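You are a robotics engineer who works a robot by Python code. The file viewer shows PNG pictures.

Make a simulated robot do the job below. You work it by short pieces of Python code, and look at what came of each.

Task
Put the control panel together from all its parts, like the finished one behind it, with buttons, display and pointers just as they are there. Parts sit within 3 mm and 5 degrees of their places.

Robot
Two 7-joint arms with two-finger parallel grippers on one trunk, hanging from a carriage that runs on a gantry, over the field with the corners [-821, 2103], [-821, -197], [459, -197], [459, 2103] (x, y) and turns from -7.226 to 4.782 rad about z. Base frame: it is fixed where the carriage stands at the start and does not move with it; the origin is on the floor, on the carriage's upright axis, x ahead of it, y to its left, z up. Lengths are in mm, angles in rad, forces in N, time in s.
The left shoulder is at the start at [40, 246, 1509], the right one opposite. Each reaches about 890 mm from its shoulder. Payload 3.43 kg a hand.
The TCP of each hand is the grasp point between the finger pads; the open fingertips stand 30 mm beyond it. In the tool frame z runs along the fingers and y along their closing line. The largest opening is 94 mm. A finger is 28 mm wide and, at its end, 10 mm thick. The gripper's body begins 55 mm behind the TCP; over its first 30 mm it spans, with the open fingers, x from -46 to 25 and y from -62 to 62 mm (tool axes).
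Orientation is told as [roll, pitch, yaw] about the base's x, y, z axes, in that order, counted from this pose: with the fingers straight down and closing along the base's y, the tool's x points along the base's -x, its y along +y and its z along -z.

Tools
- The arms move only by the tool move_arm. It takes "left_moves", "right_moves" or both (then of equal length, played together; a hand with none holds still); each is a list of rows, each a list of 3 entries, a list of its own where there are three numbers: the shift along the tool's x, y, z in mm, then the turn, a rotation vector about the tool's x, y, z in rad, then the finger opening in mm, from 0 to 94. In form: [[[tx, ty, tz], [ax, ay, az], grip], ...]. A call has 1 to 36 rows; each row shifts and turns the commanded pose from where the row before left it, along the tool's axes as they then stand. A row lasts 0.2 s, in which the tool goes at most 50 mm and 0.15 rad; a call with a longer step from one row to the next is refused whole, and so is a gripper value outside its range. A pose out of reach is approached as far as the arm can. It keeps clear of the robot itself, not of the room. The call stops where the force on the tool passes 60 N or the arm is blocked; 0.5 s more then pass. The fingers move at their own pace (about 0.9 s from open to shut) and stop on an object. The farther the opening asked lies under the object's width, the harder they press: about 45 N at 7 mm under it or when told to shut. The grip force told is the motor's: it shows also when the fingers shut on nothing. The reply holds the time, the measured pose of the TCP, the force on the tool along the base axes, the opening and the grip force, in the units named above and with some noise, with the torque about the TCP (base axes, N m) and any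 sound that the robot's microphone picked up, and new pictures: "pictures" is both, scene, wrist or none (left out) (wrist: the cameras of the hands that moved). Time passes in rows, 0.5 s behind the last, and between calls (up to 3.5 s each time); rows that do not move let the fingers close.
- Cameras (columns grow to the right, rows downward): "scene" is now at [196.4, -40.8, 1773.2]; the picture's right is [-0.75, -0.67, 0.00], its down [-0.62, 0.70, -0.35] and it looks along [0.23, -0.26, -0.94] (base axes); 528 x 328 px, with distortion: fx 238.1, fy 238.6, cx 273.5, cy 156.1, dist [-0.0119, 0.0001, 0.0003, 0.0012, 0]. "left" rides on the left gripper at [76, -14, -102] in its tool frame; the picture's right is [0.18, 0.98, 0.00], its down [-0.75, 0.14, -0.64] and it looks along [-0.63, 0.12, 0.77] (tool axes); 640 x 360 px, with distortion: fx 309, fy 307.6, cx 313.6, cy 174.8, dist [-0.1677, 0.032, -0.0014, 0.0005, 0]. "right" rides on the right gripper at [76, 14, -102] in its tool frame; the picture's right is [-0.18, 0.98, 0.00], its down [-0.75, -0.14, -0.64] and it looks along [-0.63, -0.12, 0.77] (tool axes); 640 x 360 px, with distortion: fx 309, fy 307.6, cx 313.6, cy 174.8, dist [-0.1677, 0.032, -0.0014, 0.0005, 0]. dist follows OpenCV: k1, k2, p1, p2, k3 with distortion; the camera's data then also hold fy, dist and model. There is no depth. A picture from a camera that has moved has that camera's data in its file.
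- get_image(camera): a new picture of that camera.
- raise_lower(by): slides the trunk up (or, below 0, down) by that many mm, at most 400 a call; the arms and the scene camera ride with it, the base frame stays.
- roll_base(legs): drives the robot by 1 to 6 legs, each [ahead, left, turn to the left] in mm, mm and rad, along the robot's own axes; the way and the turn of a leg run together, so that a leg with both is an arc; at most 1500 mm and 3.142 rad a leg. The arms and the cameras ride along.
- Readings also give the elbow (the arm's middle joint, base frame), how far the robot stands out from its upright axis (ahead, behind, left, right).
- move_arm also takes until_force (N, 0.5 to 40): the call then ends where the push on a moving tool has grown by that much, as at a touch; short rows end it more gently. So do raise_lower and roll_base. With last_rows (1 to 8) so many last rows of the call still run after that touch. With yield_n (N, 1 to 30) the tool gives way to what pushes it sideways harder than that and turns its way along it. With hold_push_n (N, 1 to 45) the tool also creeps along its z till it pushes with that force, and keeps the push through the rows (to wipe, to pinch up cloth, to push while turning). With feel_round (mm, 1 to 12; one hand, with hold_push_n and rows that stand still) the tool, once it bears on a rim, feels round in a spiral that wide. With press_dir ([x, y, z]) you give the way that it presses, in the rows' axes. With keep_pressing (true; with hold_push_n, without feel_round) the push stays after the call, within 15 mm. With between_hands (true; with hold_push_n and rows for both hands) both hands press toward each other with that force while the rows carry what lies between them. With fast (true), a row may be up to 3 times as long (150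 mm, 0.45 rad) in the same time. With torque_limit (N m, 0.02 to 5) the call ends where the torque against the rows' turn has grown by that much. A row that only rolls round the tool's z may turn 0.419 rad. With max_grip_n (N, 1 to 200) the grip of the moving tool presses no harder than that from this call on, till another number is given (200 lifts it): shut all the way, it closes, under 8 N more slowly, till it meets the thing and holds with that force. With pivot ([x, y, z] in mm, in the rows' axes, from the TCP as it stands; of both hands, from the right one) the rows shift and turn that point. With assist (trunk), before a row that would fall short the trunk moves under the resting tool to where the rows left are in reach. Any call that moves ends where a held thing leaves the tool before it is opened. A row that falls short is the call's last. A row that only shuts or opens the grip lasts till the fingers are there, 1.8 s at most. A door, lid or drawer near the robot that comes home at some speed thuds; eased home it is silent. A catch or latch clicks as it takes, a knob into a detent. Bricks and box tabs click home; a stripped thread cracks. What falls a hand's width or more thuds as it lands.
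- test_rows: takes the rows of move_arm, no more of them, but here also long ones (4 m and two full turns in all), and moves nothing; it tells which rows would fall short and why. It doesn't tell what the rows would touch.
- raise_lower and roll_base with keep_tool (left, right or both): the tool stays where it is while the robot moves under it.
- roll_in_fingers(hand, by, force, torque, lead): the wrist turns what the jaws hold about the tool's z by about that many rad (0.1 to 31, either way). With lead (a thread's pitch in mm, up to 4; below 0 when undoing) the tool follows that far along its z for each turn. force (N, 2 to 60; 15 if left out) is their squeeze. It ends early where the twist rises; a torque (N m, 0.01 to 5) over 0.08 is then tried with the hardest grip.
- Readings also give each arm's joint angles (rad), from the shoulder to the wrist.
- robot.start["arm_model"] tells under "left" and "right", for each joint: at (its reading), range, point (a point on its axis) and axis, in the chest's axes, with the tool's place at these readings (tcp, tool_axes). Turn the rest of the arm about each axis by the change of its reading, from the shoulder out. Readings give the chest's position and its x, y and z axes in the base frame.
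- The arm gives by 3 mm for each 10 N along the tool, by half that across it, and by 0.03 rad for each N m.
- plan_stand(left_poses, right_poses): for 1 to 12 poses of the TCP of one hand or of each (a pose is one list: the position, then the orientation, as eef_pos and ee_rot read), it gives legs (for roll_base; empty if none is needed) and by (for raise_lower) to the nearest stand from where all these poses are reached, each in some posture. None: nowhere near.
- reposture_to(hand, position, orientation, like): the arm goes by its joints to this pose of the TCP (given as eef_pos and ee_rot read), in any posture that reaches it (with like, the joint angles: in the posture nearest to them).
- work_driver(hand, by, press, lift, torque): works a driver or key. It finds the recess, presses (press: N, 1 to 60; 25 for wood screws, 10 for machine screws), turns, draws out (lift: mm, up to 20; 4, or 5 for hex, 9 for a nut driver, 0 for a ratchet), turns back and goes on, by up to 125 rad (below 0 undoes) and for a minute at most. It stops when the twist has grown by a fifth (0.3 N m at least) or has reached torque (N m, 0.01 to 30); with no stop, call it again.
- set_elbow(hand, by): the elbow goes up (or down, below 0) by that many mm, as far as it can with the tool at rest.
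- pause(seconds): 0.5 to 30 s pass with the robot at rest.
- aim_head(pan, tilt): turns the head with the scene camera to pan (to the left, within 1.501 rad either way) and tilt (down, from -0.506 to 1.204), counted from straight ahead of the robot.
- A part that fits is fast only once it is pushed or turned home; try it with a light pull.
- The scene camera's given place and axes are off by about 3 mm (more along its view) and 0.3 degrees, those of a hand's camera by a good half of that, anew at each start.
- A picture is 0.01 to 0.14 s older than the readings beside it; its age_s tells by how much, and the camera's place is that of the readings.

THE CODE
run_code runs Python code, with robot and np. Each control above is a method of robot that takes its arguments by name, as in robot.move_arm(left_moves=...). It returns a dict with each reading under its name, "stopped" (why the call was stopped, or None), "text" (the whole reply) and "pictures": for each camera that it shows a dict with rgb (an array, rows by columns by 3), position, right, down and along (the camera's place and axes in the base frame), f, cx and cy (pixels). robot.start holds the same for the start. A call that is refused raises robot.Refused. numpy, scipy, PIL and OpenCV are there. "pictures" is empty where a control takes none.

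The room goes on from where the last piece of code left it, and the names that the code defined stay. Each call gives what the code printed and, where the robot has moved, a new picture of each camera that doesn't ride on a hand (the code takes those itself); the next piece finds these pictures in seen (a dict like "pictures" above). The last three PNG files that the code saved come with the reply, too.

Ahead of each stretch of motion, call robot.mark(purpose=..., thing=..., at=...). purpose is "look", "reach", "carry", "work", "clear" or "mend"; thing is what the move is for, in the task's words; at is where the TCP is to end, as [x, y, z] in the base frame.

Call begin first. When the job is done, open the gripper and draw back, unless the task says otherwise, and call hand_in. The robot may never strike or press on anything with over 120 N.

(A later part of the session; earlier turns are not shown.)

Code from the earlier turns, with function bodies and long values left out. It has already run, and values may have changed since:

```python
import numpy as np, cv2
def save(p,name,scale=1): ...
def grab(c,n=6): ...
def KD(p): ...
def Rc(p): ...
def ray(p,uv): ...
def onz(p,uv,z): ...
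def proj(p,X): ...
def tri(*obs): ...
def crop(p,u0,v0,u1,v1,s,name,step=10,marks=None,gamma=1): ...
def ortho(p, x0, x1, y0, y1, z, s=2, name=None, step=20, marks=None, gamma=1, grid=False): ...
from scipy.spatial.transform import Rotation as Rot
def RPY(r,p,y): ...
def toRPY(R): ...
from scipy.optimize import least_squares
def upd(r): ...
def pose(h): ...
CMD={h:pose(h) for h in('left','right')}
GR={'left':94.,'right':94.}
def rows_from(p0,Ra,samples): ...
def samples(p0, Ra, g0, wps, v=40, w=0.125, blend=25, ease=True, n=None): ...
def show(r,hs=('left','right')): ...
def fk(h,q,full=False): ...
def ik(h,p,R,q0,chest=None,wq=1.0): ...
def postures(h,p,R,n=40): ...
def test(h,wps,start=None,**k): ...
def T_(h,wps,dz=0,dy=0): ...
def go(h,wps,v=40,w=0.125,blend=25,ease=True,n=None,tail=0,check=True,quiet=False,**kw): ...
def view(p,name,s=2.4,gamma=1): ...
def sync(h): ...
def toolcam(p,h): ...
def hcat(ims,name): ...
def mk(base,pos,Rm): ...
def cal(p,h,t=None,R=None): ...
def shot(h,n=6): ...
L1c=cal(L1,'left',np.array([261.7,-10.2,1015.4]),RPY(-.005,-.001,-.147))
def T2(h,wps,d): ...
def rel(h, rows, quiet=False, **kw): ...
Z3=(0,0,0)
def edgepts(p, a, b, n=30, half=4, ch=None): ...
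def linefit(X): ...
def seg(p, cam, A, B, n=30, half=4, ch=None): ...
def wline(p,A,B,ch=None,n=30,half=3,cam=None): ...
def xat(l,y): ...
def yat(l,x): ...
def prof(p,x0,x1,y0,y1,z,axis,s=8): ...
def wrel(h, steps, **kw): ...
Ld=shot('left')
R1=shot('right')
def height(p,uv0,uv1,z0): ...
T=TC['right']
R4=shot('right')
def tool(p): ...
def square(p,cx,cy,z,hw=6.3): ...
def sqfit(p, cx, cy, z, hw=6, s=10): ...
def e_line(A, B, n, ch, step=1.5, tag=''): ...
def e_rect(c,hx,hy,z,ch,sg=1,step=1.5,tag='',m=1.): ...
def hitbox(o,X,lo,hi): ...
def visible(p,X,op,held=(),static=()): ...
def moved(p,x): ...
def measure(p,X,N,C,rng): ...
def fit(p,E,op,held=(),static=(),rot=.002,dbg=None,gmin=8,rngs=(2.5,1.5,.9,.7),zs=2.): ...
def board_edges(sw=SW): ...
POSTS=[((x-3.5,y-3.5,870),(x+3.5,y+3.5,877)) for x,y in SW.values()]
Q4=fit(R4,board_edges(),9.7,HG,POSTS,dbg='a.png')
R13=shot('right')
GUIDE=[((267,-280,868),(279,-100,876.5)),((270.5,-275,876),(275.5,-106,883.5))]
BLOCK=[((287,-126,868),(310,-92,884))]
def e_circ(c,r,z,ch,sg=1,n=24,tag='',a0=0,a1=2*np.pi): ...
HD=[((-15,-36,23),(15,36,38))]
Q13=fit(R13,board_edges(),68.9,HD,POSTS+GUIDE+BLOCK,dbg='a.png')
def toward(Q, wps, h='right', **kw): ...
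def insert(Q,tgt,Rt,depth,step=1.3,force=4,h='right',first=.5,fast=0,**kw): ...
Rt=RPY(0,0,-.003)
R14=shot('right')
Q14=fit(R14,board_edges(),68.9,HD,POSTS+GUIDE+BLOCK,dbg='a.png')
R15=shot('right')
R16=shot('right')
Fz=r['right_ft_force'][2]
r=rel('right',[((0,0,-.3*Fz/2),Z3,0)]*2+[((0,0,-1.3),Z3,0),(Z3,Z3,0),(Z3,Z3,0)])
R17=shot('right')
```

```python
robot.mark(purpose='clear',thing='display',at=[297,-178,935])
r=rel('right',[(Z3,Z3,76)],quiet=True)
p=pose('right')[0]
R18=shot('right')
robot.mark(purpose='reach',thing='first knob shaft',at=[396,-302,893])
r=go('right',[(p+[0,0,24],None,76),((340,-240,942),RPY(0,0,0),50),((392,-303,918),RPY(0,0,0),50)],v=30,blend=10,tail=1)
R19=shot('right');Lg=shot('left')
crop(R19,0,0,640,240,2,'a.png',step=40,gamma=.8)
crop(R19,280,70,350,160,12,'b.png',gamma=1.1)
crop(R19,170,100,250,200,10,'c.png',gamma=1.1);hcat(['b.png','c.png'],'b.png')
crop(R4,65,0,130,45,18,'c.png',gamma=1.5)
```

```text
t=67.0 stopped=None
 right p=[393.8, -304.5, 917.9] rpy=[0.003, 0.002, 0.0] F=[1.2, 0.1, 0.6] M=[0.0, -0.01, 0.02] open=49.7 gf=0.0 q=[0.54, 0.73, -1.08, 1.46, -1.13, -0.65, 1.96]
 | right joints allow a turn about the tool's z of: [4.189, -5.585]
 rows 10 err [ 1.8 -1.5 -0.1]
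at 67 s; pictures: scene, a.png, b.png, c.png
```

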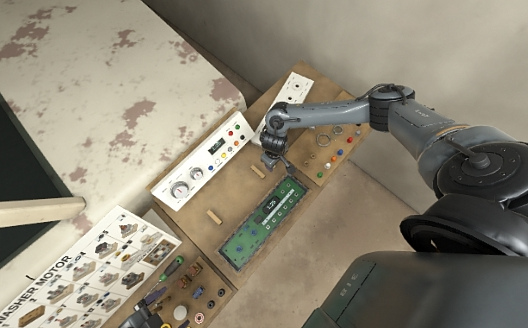

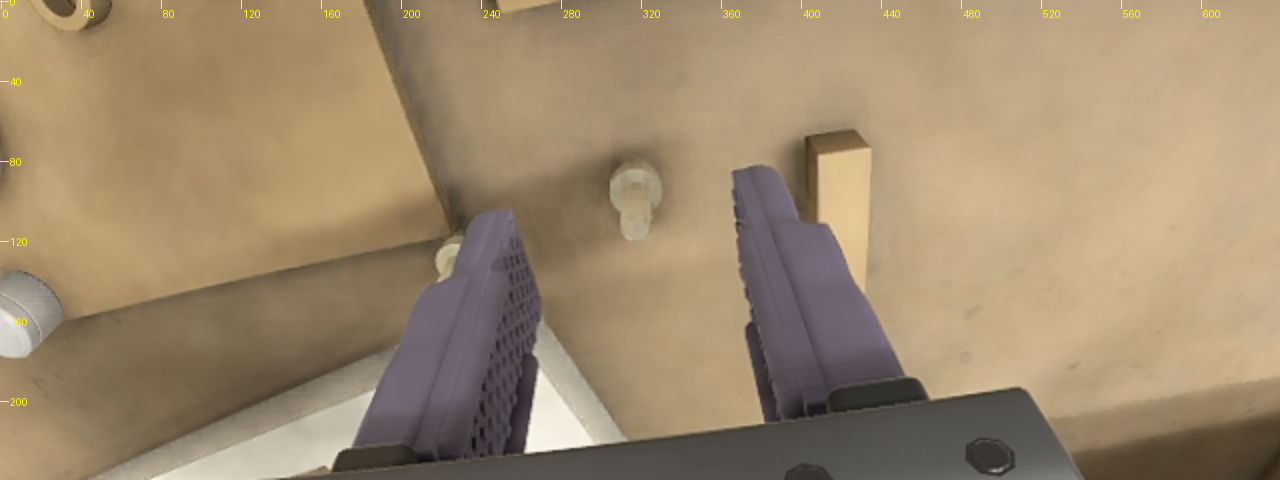

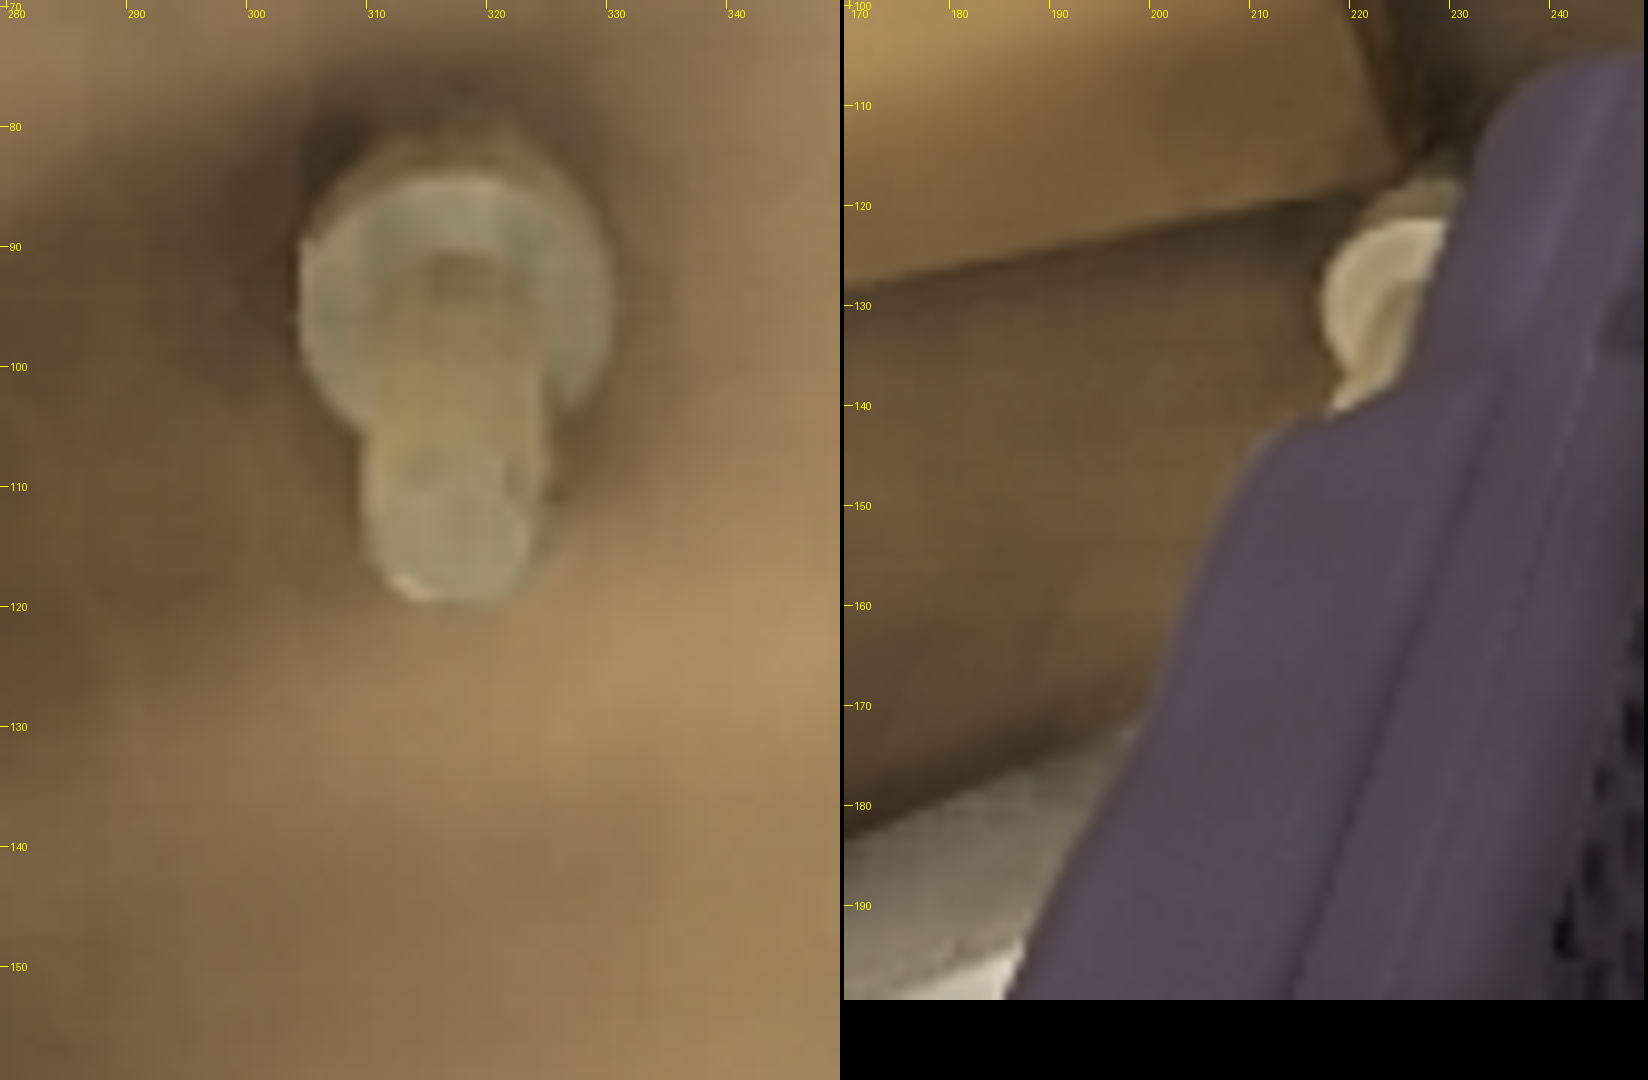

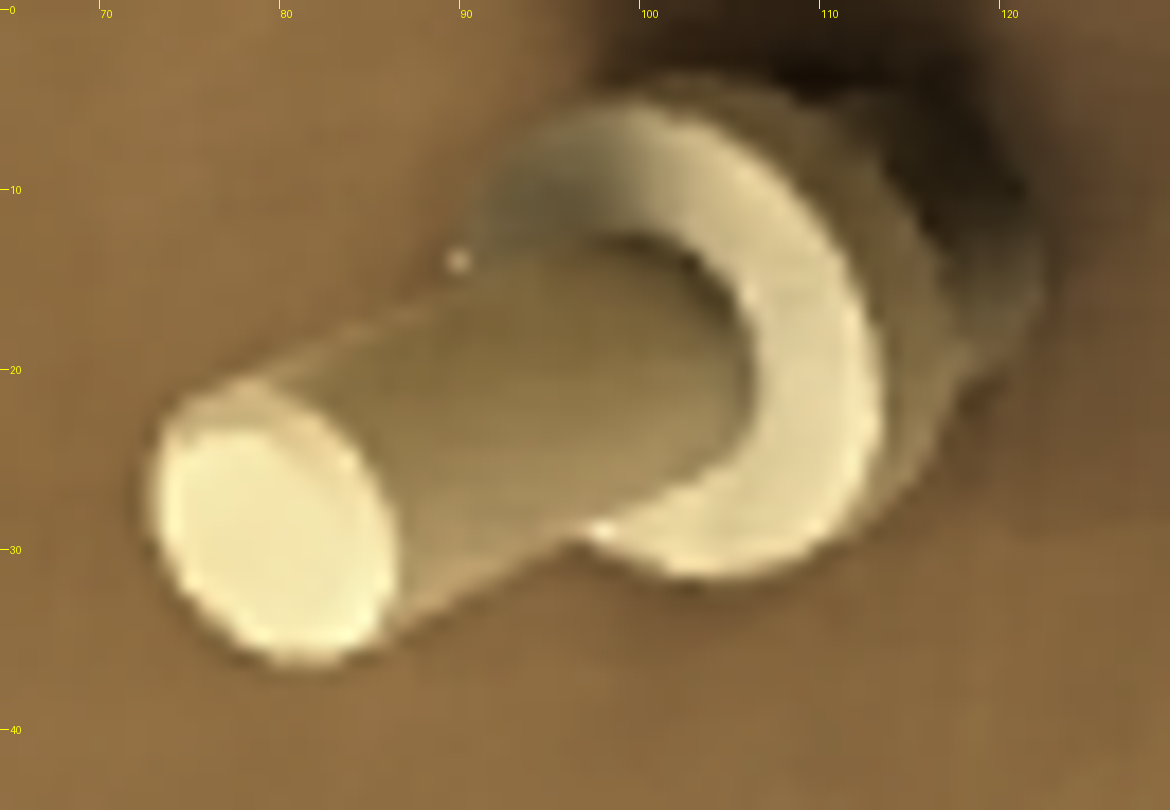

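```python
print('top',tri((Q4,(79.7,28.8)),(R19,(317,113.6)),(R1,(532.9,105.5))))
print('collar',tri((Q4,(101.7,18.3)),(R19,(317.4,95.5)),(R1,(517,91.7))))
print('foot',height(R1,(517,91.7),(506.5,83),854.5),height(L1c,(68.3,161.3),(75,154),854.5),height(L1c,(68.3,161.3),(58.3,172.5),854.5))
print('shaft2',height(L1c,(36.7,167.8),(26.3,179),854.5),height(L1c,(36.7,167.8),(43.5,161),854.5))
print('collar2',onz(R19,(228.5,131),854.5),onz(L1c,(36.7,167.8),854.5),onz(L1c,(68.3,161.3),854.5))
for z in(854,855):print(np.linalg.norm(np.diff(onz(R19,[(304.3,96),(330.6,95)],z),axis=0)))
print('E2',onz(Q13,(536,41),878.4),onz(Q13,(536,41),879));crop(Q13,500,10,570,70,16,'a.png',gamma=.7)
Q18=fit(R18,board_edges(),76,[],POSTS+GUIDE+BLOCK+[((284,-214,868),(312,-142,881))])
crop(Q18,190,60,430,200,6,'b.png',gamma=.5)
```

```text
top (array([ 395.2, -302.5,  877.7]), [np.float64(2.1), np.float64(2.1), np.float64(0.3)])
collar (array([ 395.7, -302.4,  855.9]), [np.float64(1.3), np.float64(1.2), np.float64(0.0)])
foot (array([ 396.8, -302. ,  854.5]), np.float64(-15.5), array([ 0.2, -0.3])) (array([ 395.4, -301. ,  854.5]), np.float64(-14.9), array([-0., -0.])) (array([ 395.4, -301. ,  854.5]), np.float64(21.3), array([-0., -0.]))
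shaft2 (array([ 407.6, -358.1,  854.5]), np.float64(21.6), array([-0.3, -0.2])) (array([ 407.6, -358.1,  854.5]), np.float64(-14.4), array([-0.1, -0.1]))
collar2 [ 409.34419866 -361.45925895  854.5       ] [ 407.6255124  -358.09209813  854.5       ] [ 395.35146155 -301.03177409  854.5       ]
15.005165791395662
14.913157514635081
E2 [278.59372598 -63.07395261 878.4       ] [278.36491879 -63.49131504 879.        ]
fit dt [0.24 0.05 0.79] dr [ 0.0021 -0.0012  0.0014] n 159 med 0.25 TCP [ 297.04 -177.45  905.99]
at 67 s; pictures: a.png, b.png
```

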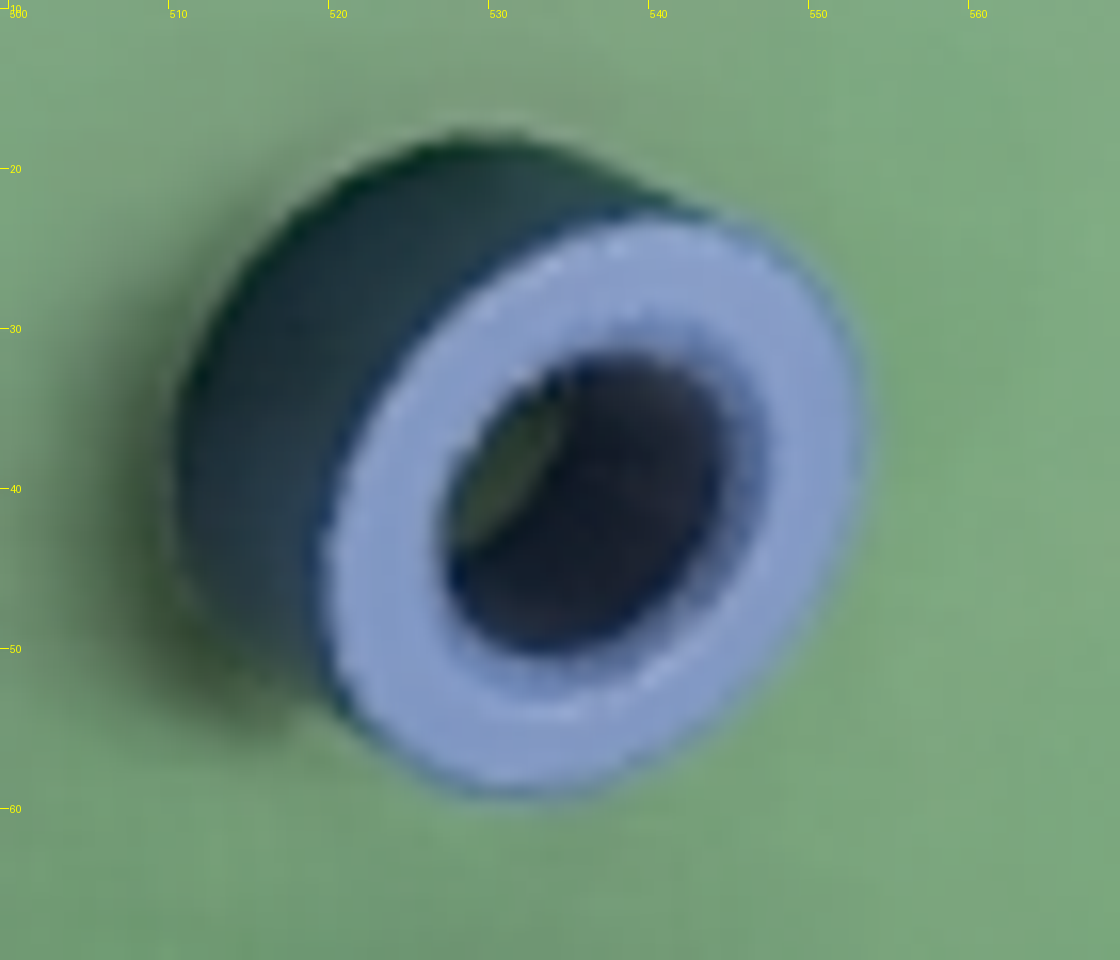

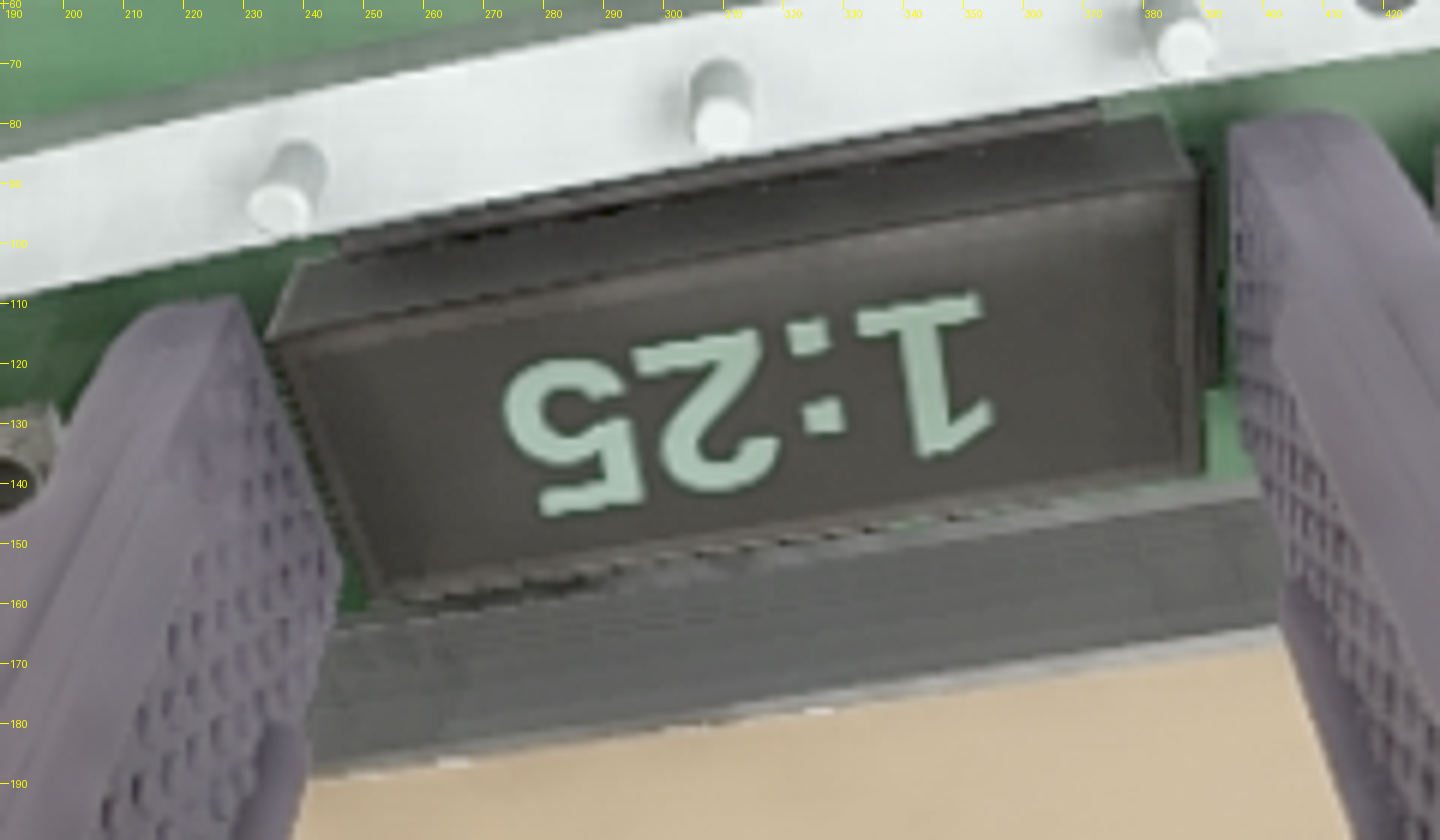

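```python
a=onz(R19,(317,113.6),876.8);b=onz(R19,(317.4,95.5),855.2);print(a,b)
c=(a+b)/2;Rg=RPY(0,0,0)
r=toward(R19,[((c[0],c[1],906),Rg,22),((c[0],c[1],890.5),Rg,22)],v=10,blend=4)
R20=shot('right')
crop(R20,270,80,350,170,10,'a.png',gamma=.9)
```

```text
[ 396.16338538 -303.52240431  876.8       ] [ 396.28821548 -303.08853917  855.2       ]
t=68.3 stopped=None
 right p=[394.8, -300.4, 889.8] rpy=[0.003, 0.002, 0.0] F=[0.7, 0.3, -0.2] M=[-0.01, 0.03, 0.0] open=21.6 gf=0.0 q=[0.53, 0.69, -1.11, 1.36, -1.05, -0.64, 1.87]
 | right joints allow a turn about the tool's z of: [4.014, -5.585]
 rows 5 err [-1.4  2.9 -0.7]
at 68 s; pictures: scene, a.png
```

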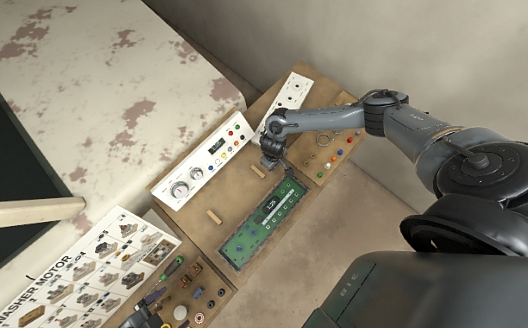

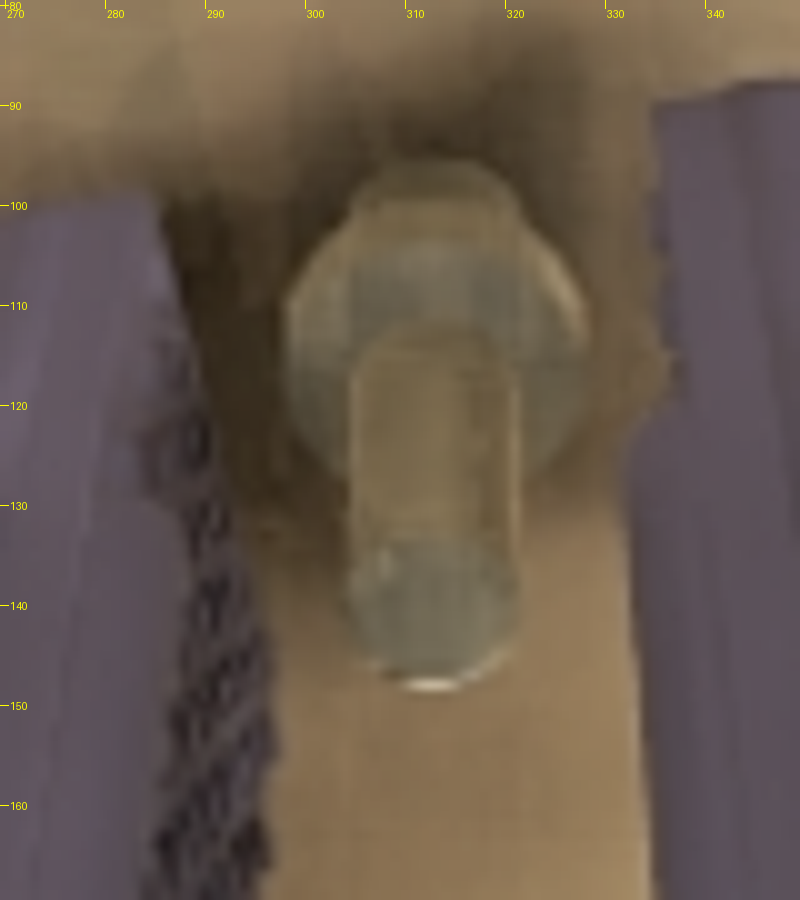

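```python
for dz in(-1,0,1,2): print(dz,onz(T,(312.8,140.7),13+dz).round(2),onz(T,(313,117.5),34.5+dz).round(2),np.linalg.norm(np.diff(onz(T,[(297.8,116),(328.4,115)],35.5+dz),axis=0)).round(2))
r=rel('right',[(Z3,Z3,0)])
R21=shot('right')
E2=np.array([278.6,-63.1]);E1=np.array([278.6,11.0])
robot.mark(purpose='carry',thing='first knob shaft',at=[278.6,11,918])
p=pose('right')[0]
r=go('right',[(p+[0,0,25],None,0),(p+[-20,40,60],None,0),((278,-20,950),RPY(0,0,0),0),((276,8,938),RPY(0,0,0),0)],blend=14,tail=2)
R22=shot('right');Lg=shot('left')
crop(R22,0,0,640,240,2,'a.png',step=40,gamma=.8)
crop(R21,270,70,350,170,9,'b.png',gamma=.8);crop(R22,270,70,350,170,9,'c.png',gamma=.8);hcat(['b.png','c.png'],'b.png')
crop(Lg,250,70,350,170,10,'c.png',gamma=.7)
```

```text
-1 [ 0.55 -0.66 12.  ] [-0.13 -0.76 33.5 ] 14.92
0 [-0.1  -0.79 13.  ] [-0.68 -0.87 34.5 ] 15.04
1 [-0.75 -0.91 14.  ] [-1.23 -0.97 35.5 ] 15.15
2 [-1.4  -1.04 15.  ] [-1.78 -1.08 36.5 ] 15.26
t=69.1 stopped=None
 right p=[394.7, -300.5, 889.8] rpy=[0.003, 0.002, 0.0] F=[0.4, -0.8, -1.1] M=[-0.02, -0.02, -0.01] open=6.2 gf=44.7 q=[0.53, 0.69, -1.11, 1.36, -1.05, -0.64, 1.87]
 | right joints allow a turn about the tool's z of: [4.014, -5.585]
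t=72.1 stopped=None
 right p=[273.8, 8.7, 939.2] rpy=[-0.002, 0.001, 0.0] F=[-1.0, -0.1, 0.4] M=[-0.02, 0.01, -0.01] open=6.2 gf=45.3 q=[0.68, 0.09, -1.51, 1.41, -1.34, -0.87, 2.76]
 | right joints allow a turn about the tool's z of: [3.316, -6.283]
 rows 14 err [-2.2  0.7  1.2]
at 72 s; pictures: scene, a.png, b.png, c.png
```

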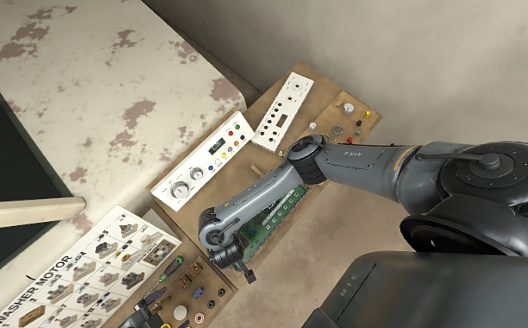

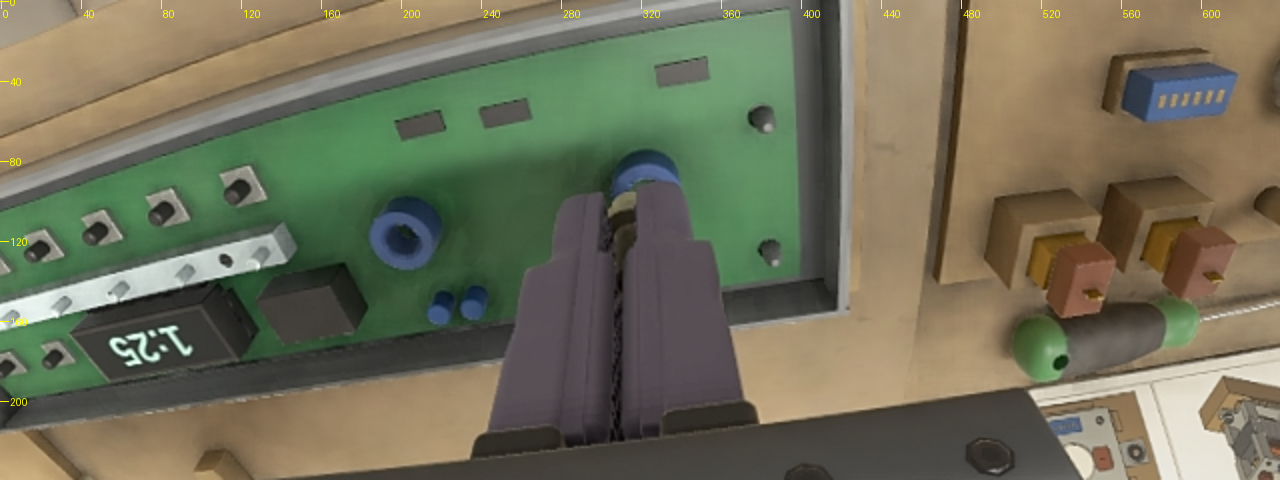

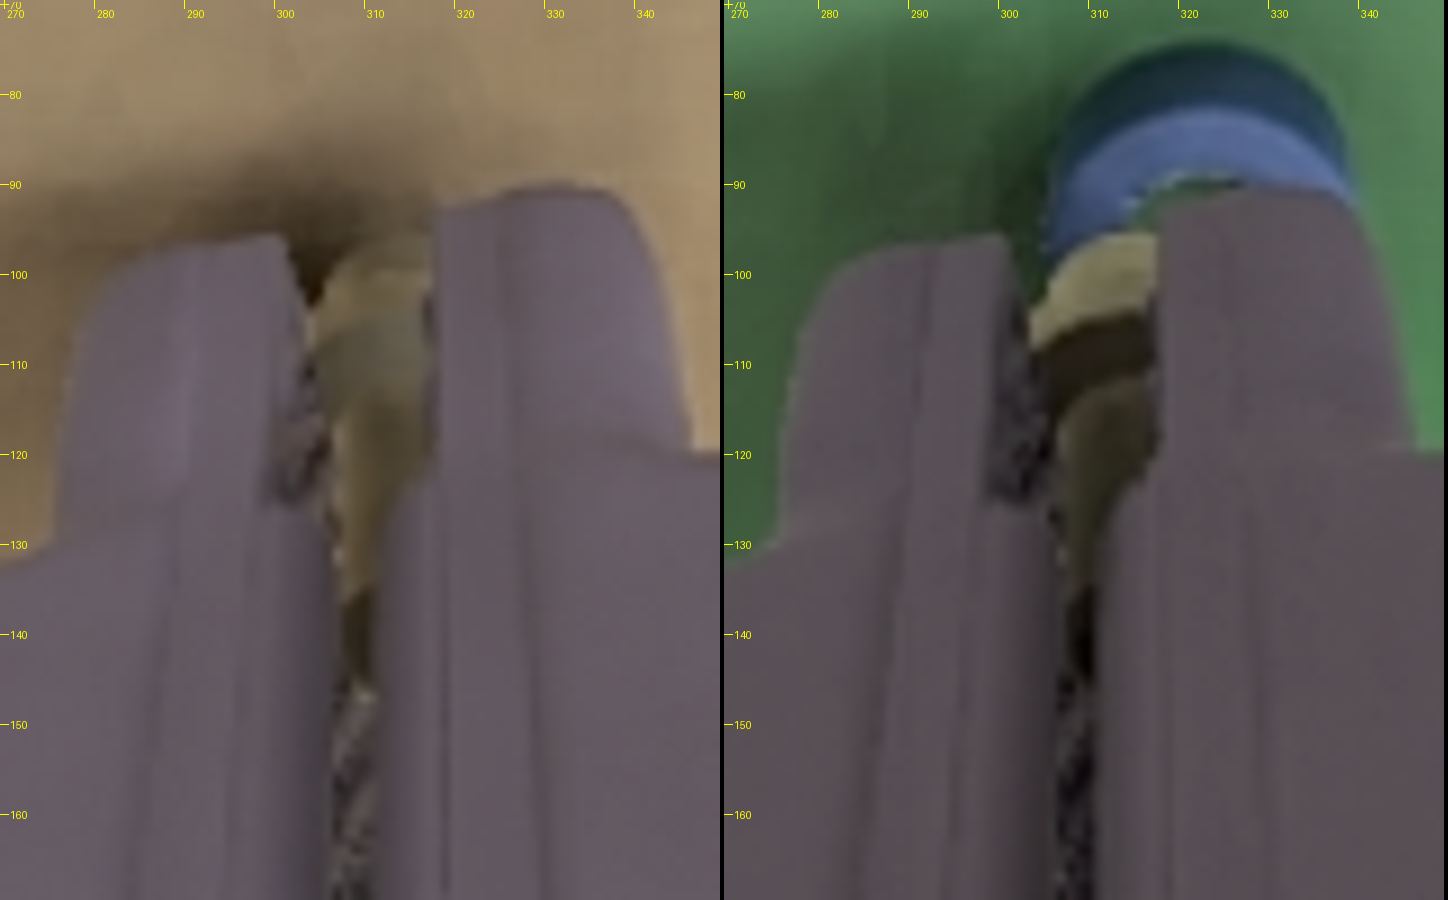

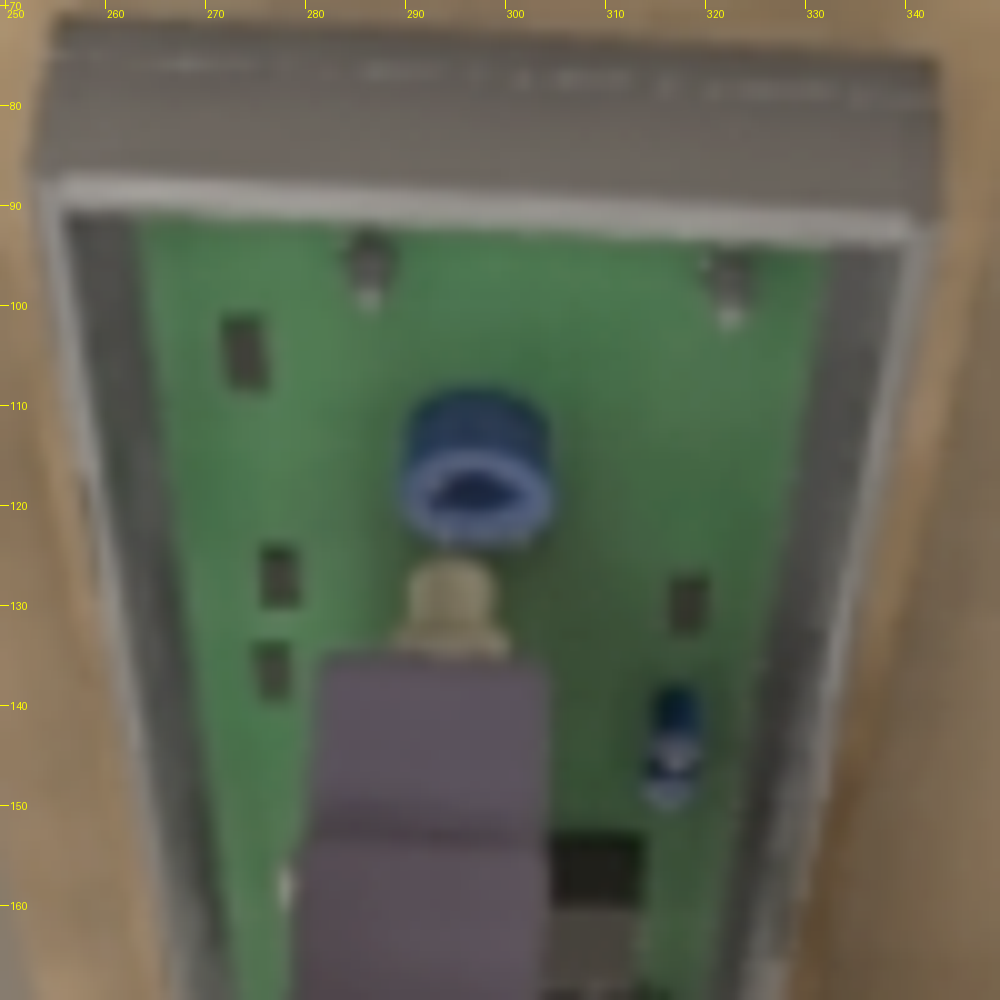

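```python
DISP=[((284,-214,868),(312,-142,881))]
def circ(p,c,r,z,ch,sg=1,op=None,held=(),static=(),free_z=False,free_r=False,rngs=(2.5,1.5,.8),a0=0,a1=2*np.pi,n=48,gmin=5,ret=False):
    x=np.array([c[0],c[1],z,r],float);t=a0+(a1-a0)*(np.arange(n)+.5)/n;U=np.c_[np.cos(t),np.sin(t),0*t];x0=x.copy()
    for rng in rngs:
        X=x[:3]+x[3]*U;ok=visible(p,X,op,held,static) if op is not None else np.ones(n,bool)
        d,g=measure(p,X[ok],-sg*U[ok],np.tile(np.array(ch,float),(ok.sum(),1)),rng);k=g>gmin
        D=X[ok][k]-sg*d[k,None]*U[ok][k]-p['position']
        def f(y):
            zz=y[2] if free_z else x0[2];rr=y[3] if free_r else x0[3]
            Y=p['position']+D*((zz-p['position'][2])/D[:,2])[:,None]
            return np.r_[np.linalg.norm(Y[:,:2]-y[:2],axis=1)-rr,(y[2]-x0[2])*.01,(y[3]-x0[3])*.01]
        s=least_squares(f,x,loss='soft_l1',f_scale=.15);x=s.x
    print('circ',x.round(2),'n',k.sum(),'med',np.median(np.abs(s.fun[:-2])).round(2))
    return x
CB=(-.3,-.5,1)
HS=[((-8,-8,12),(8,8,50))]
Q22=fit(R22,board_edges(),6.2,HS,POSTS+GUIDE+BLOCK+DISP,dbg='')
circ(Q13,E2,10,878.4,(0,0,1),free_r=True);circ(Q22,E2,10,878.4,(0,0,1),free_r=True)
circ(Q22,E1,10,878.4,(0,0,1),op=6.2,held=HS,a0=2,a1=4.3)
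print('pins',onz(Q22,[(380.5,59),(385,125)],872))
ortho(Q22,225,335,-130,75,878.4,7,'a.png',10,gamma=.7)
print('left cam: E1',onz(Lg,(297.3,119.3),878.4),'E2',onz(Ld,(297.3,148.5),878.4))
t=Q22['t'];
for u,v,z in((294.7,128.5,t[2]-49.5),(292.8,135.5,t[2]-30)):
    d=ray(Lg,(u,v));X=Lg['position']+d*((t[1]+(8 if v>130 else 0)-Lg['position'][1])/d[1]);print(X.round(1))
```

```text
fit dt [ 1.85 -0.66 -0.3 ] dr [-0.0039 -0.0024 -0.0016] n 183 med 0.26 TCP [275.65   8.04 938.9 ]
    {'blue+x': (0.51, 6), 'blue+y': (-0.01, 6), 'blue-x': (0.44, 6), 'blue-y': (-0.35, 1), 'far': (-0.11, 25), 'green+x': (-0.08, 5), 'green+y': (-0.02, 6), 'grey+x': (0.28, 6), 'grey+y': (0.2, 6), 'grey-x': (0.25, 6), 'grey-y': (-0.48, 1), 'near': (-0.21, 53), 'red+x': (-0.03, 5), 'red+y': (-0.08, 6), 'red-x': (-0.16, 6), 'red-y': (-0.7, 1), 'white+x': (0.45, 6), 'white+y': (0.06, 6), 'white-x': (0.41, 6), 'white-y': (-0.43, 1), 'yellow+x': (0.32, 6), 'yellow+y': (0.14, 6), 'yellow-x': (0.29, 6), 'yellow-y': (-0.48, 1)}
circ [278.93 -62.53 878.4    9.72] n 48 med 0.09
circ [279.39 -62.99 878.4    9.98] n 48 med 0.1
circ [279.58  11.87 878.4   10.  ] n 34 med 0.02
pins [[264.67836658  46.31323398 872.        ]
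 [307.35505881  46.38088642 872.        ]]
left cam: E1 [278.85578847  12.25791101 878.4       ] E2 [277.98676366 -62.12334818 878.4       ]
[276.1   8.  890.2]
[274.4  16.  906.5]
at 72 s; pictures: a.png
```

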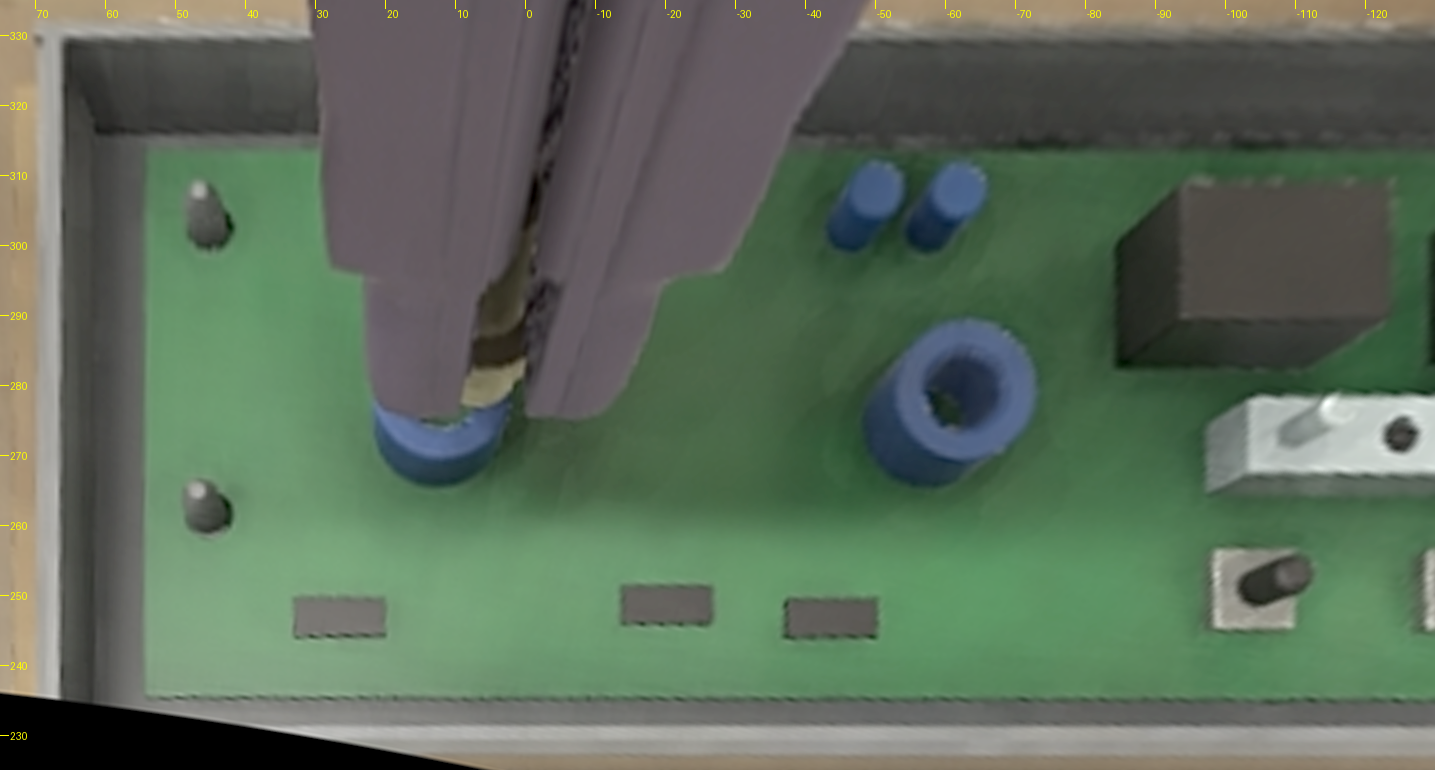

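```python
E1=np.array([279.3,11.9]);E2=np.array([279.1,-62.8])
Rt=RPY(0,0,0)
r=toward(Q22,[((278.9,11.9,931.5),Rt,0)],v=4,tail=1)
R23=shot('right');Lg=shot('left')
Q23=fit(R23,board_edges(),6.2,HS,POSTS+GUIDE+BLOCK+DISP)
c=circ(Q23,E1,10,878.4,(0,0,1),op=6.2,held=HS,a0=2,a1=4.3)
c0=circ(Q23,E1,10,868.6,(0,-1,0),op=6.2,held=HS,a0=2.2,a1=4.1)
print('shaft tip',Q23['t']+Q23['R']@[-.4,0,49.7])
crop(R23,270,70,350,170,9,'b.png',gamma=.8);crop(Lg,275,100,320,145,20,'c.png',gamma=.7);hcat(['b.png','c.png'],'b.png')
```

```text
t=73.3 stopped=None
 right p=[279.3, 12.3, 930.5] rpy=[-0.004, 0.001, 0.0] F=[0.0, -0.7, 0.3] M=[-0.03, 0.03, 0.02] open=6.2 gf=44.9 q=[0.68, 0.07, -1.52, 1.37, -1.3, -0.86, 2.71]
 | right joints allow a turn about the tool's z of: [3.142, -6.283]
 rows 6 err [ 0.4  0.4 -1. ]
fit dt [ 0.98 -0.51 -0.09] dr [-0.0027 -0.0025 -0.0016] n 158 med 0.3 TCP [280.28  11.79 930.41]
circ [279.89  12.35 878.4   10.  ] n 37 med 0.12
circ [279.19  12.06 868.6   10.  ] n 43 med 0.03
shaft tip [280.75477394  11.45838265 880.71174687]
at 73 s; pictures: scene, c.png, b.png
```

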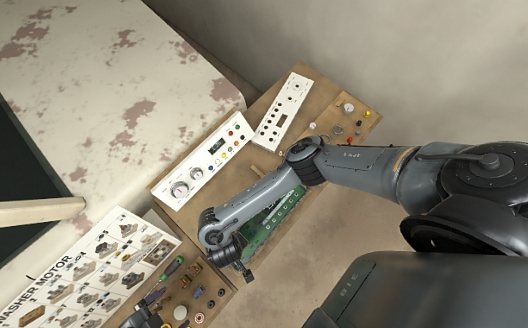

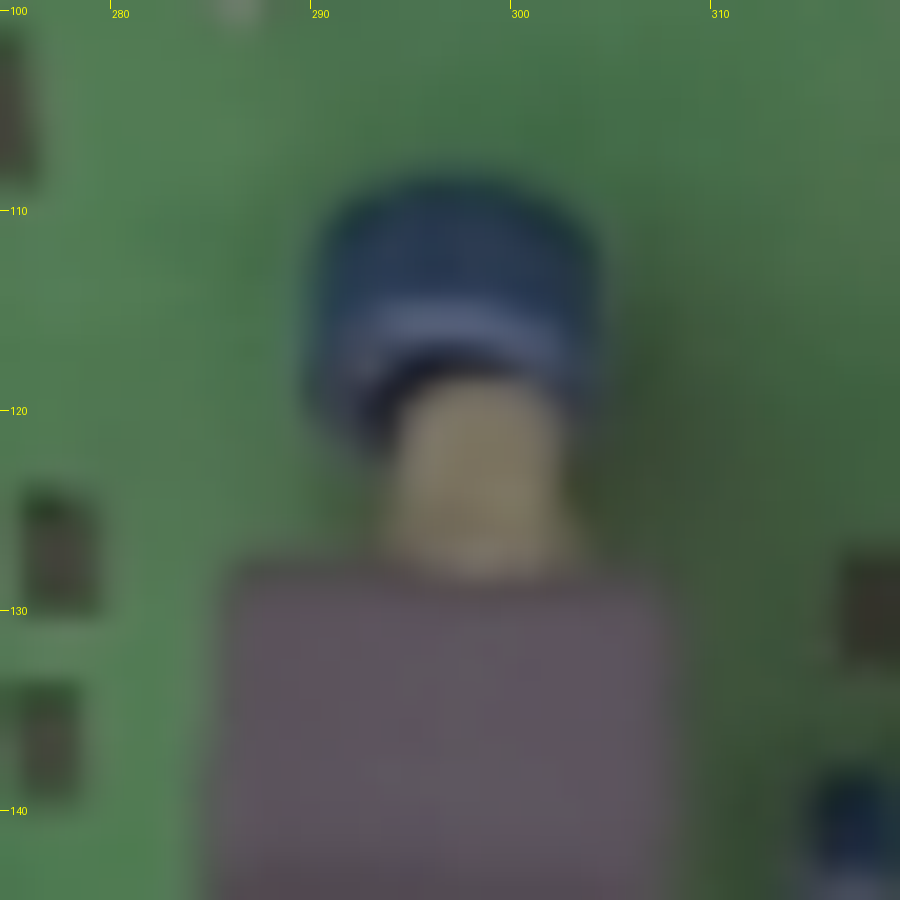

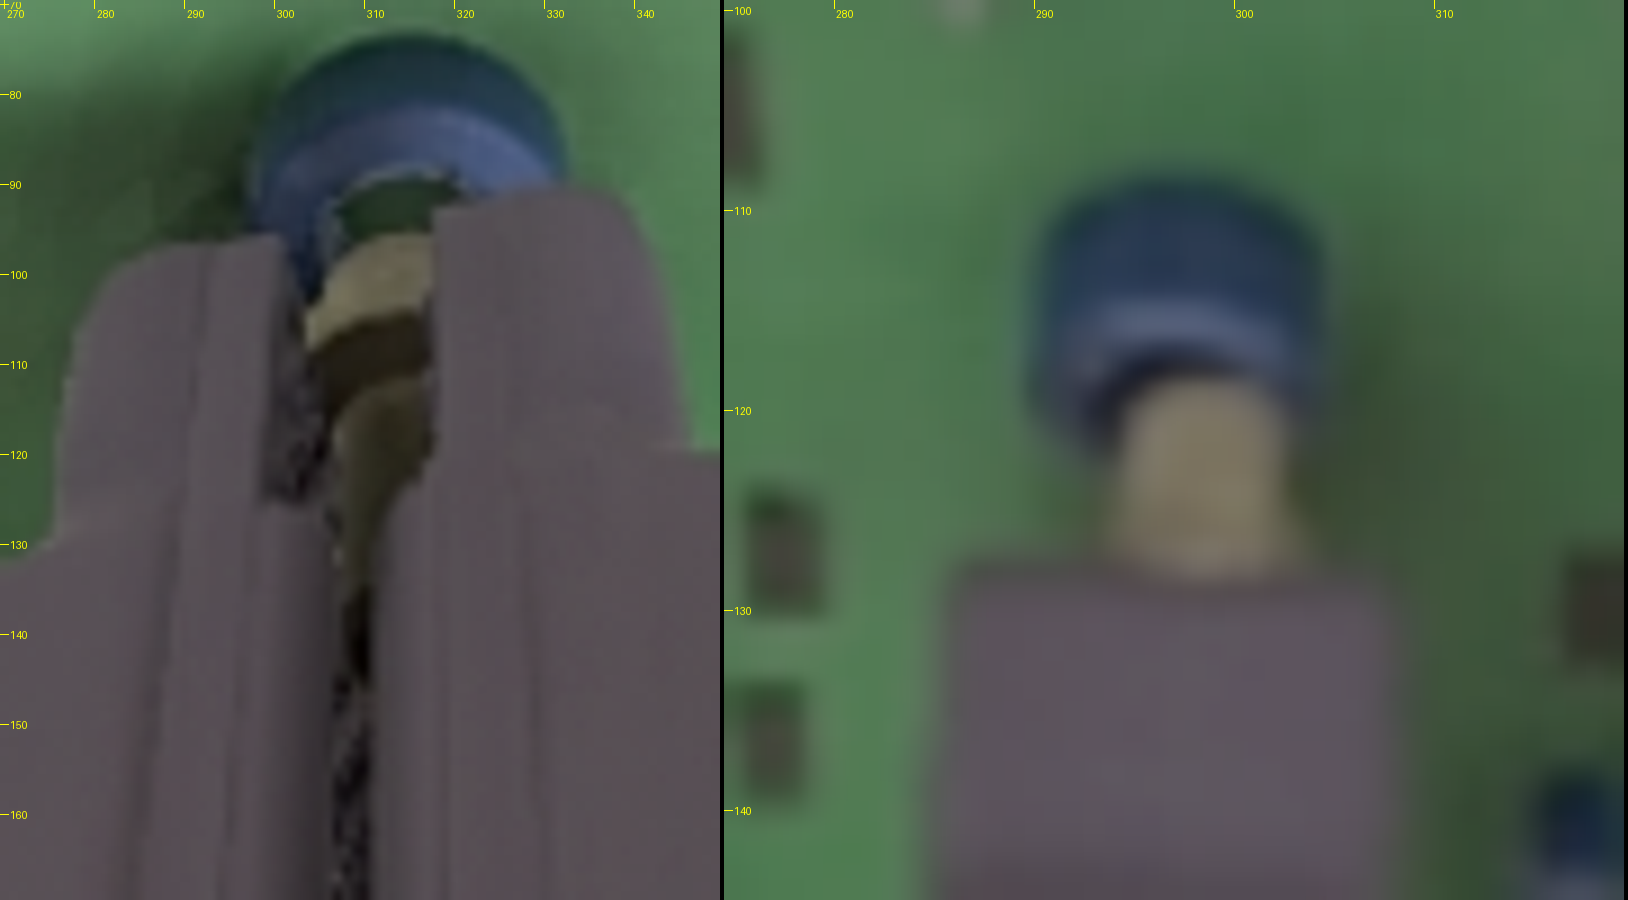

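```python
r=insert(Q23,Q23['t'][:2]+[-1.45,.7],Rt,15,first=.3)
R24=shot('right');Lg=shot('left')
Q24=fit(R24,board_edges(),6.2,HS,POSTS+GUIDE+BLOCK+DISP)
crop(R24,270,70,350,170,9,'b.png',gamma=.8);crop(Lg,275,100,320,145,20,'c.png',gamma=.7);hcat(['b.png','c.png'],'b.png')
```

```text
corr [-1.45  0.7 ] [0.0067 0.0015 0.0016]
t=74.9 stopped=stopped in row 5 (right hand): the force on the tool changed by as much as was asked; the commanded pose now lies on the row's line, as far along as the tool got
 right p=[278.1, 11.6, 927.2] rpy=[0.012, 0.0, 0.002] F=[0.0, -0.4, 0.8] M=[0.0, 0.02, -0.02] open=6.2 gf=44.8 q=[0.67, 0.08, -1.52, 1.38, -1.27, -0.86, 2.7]
 | right joints allow a turn about the tool's z of: [3.142, -6.283]
 | stopped in row 5 (right hand): the force on the tool changed by as much as was asked; the commanded pose now lies on the row's line, as far along as the tool got
fit dt [0.62 0.05 0.34] dr [-0.0058 -0.0025 -0.0029] n 151 med 0.31 TCP [278.72  11.65 927.54]
at 75 s; pictures: scene, c.png, b.png
```

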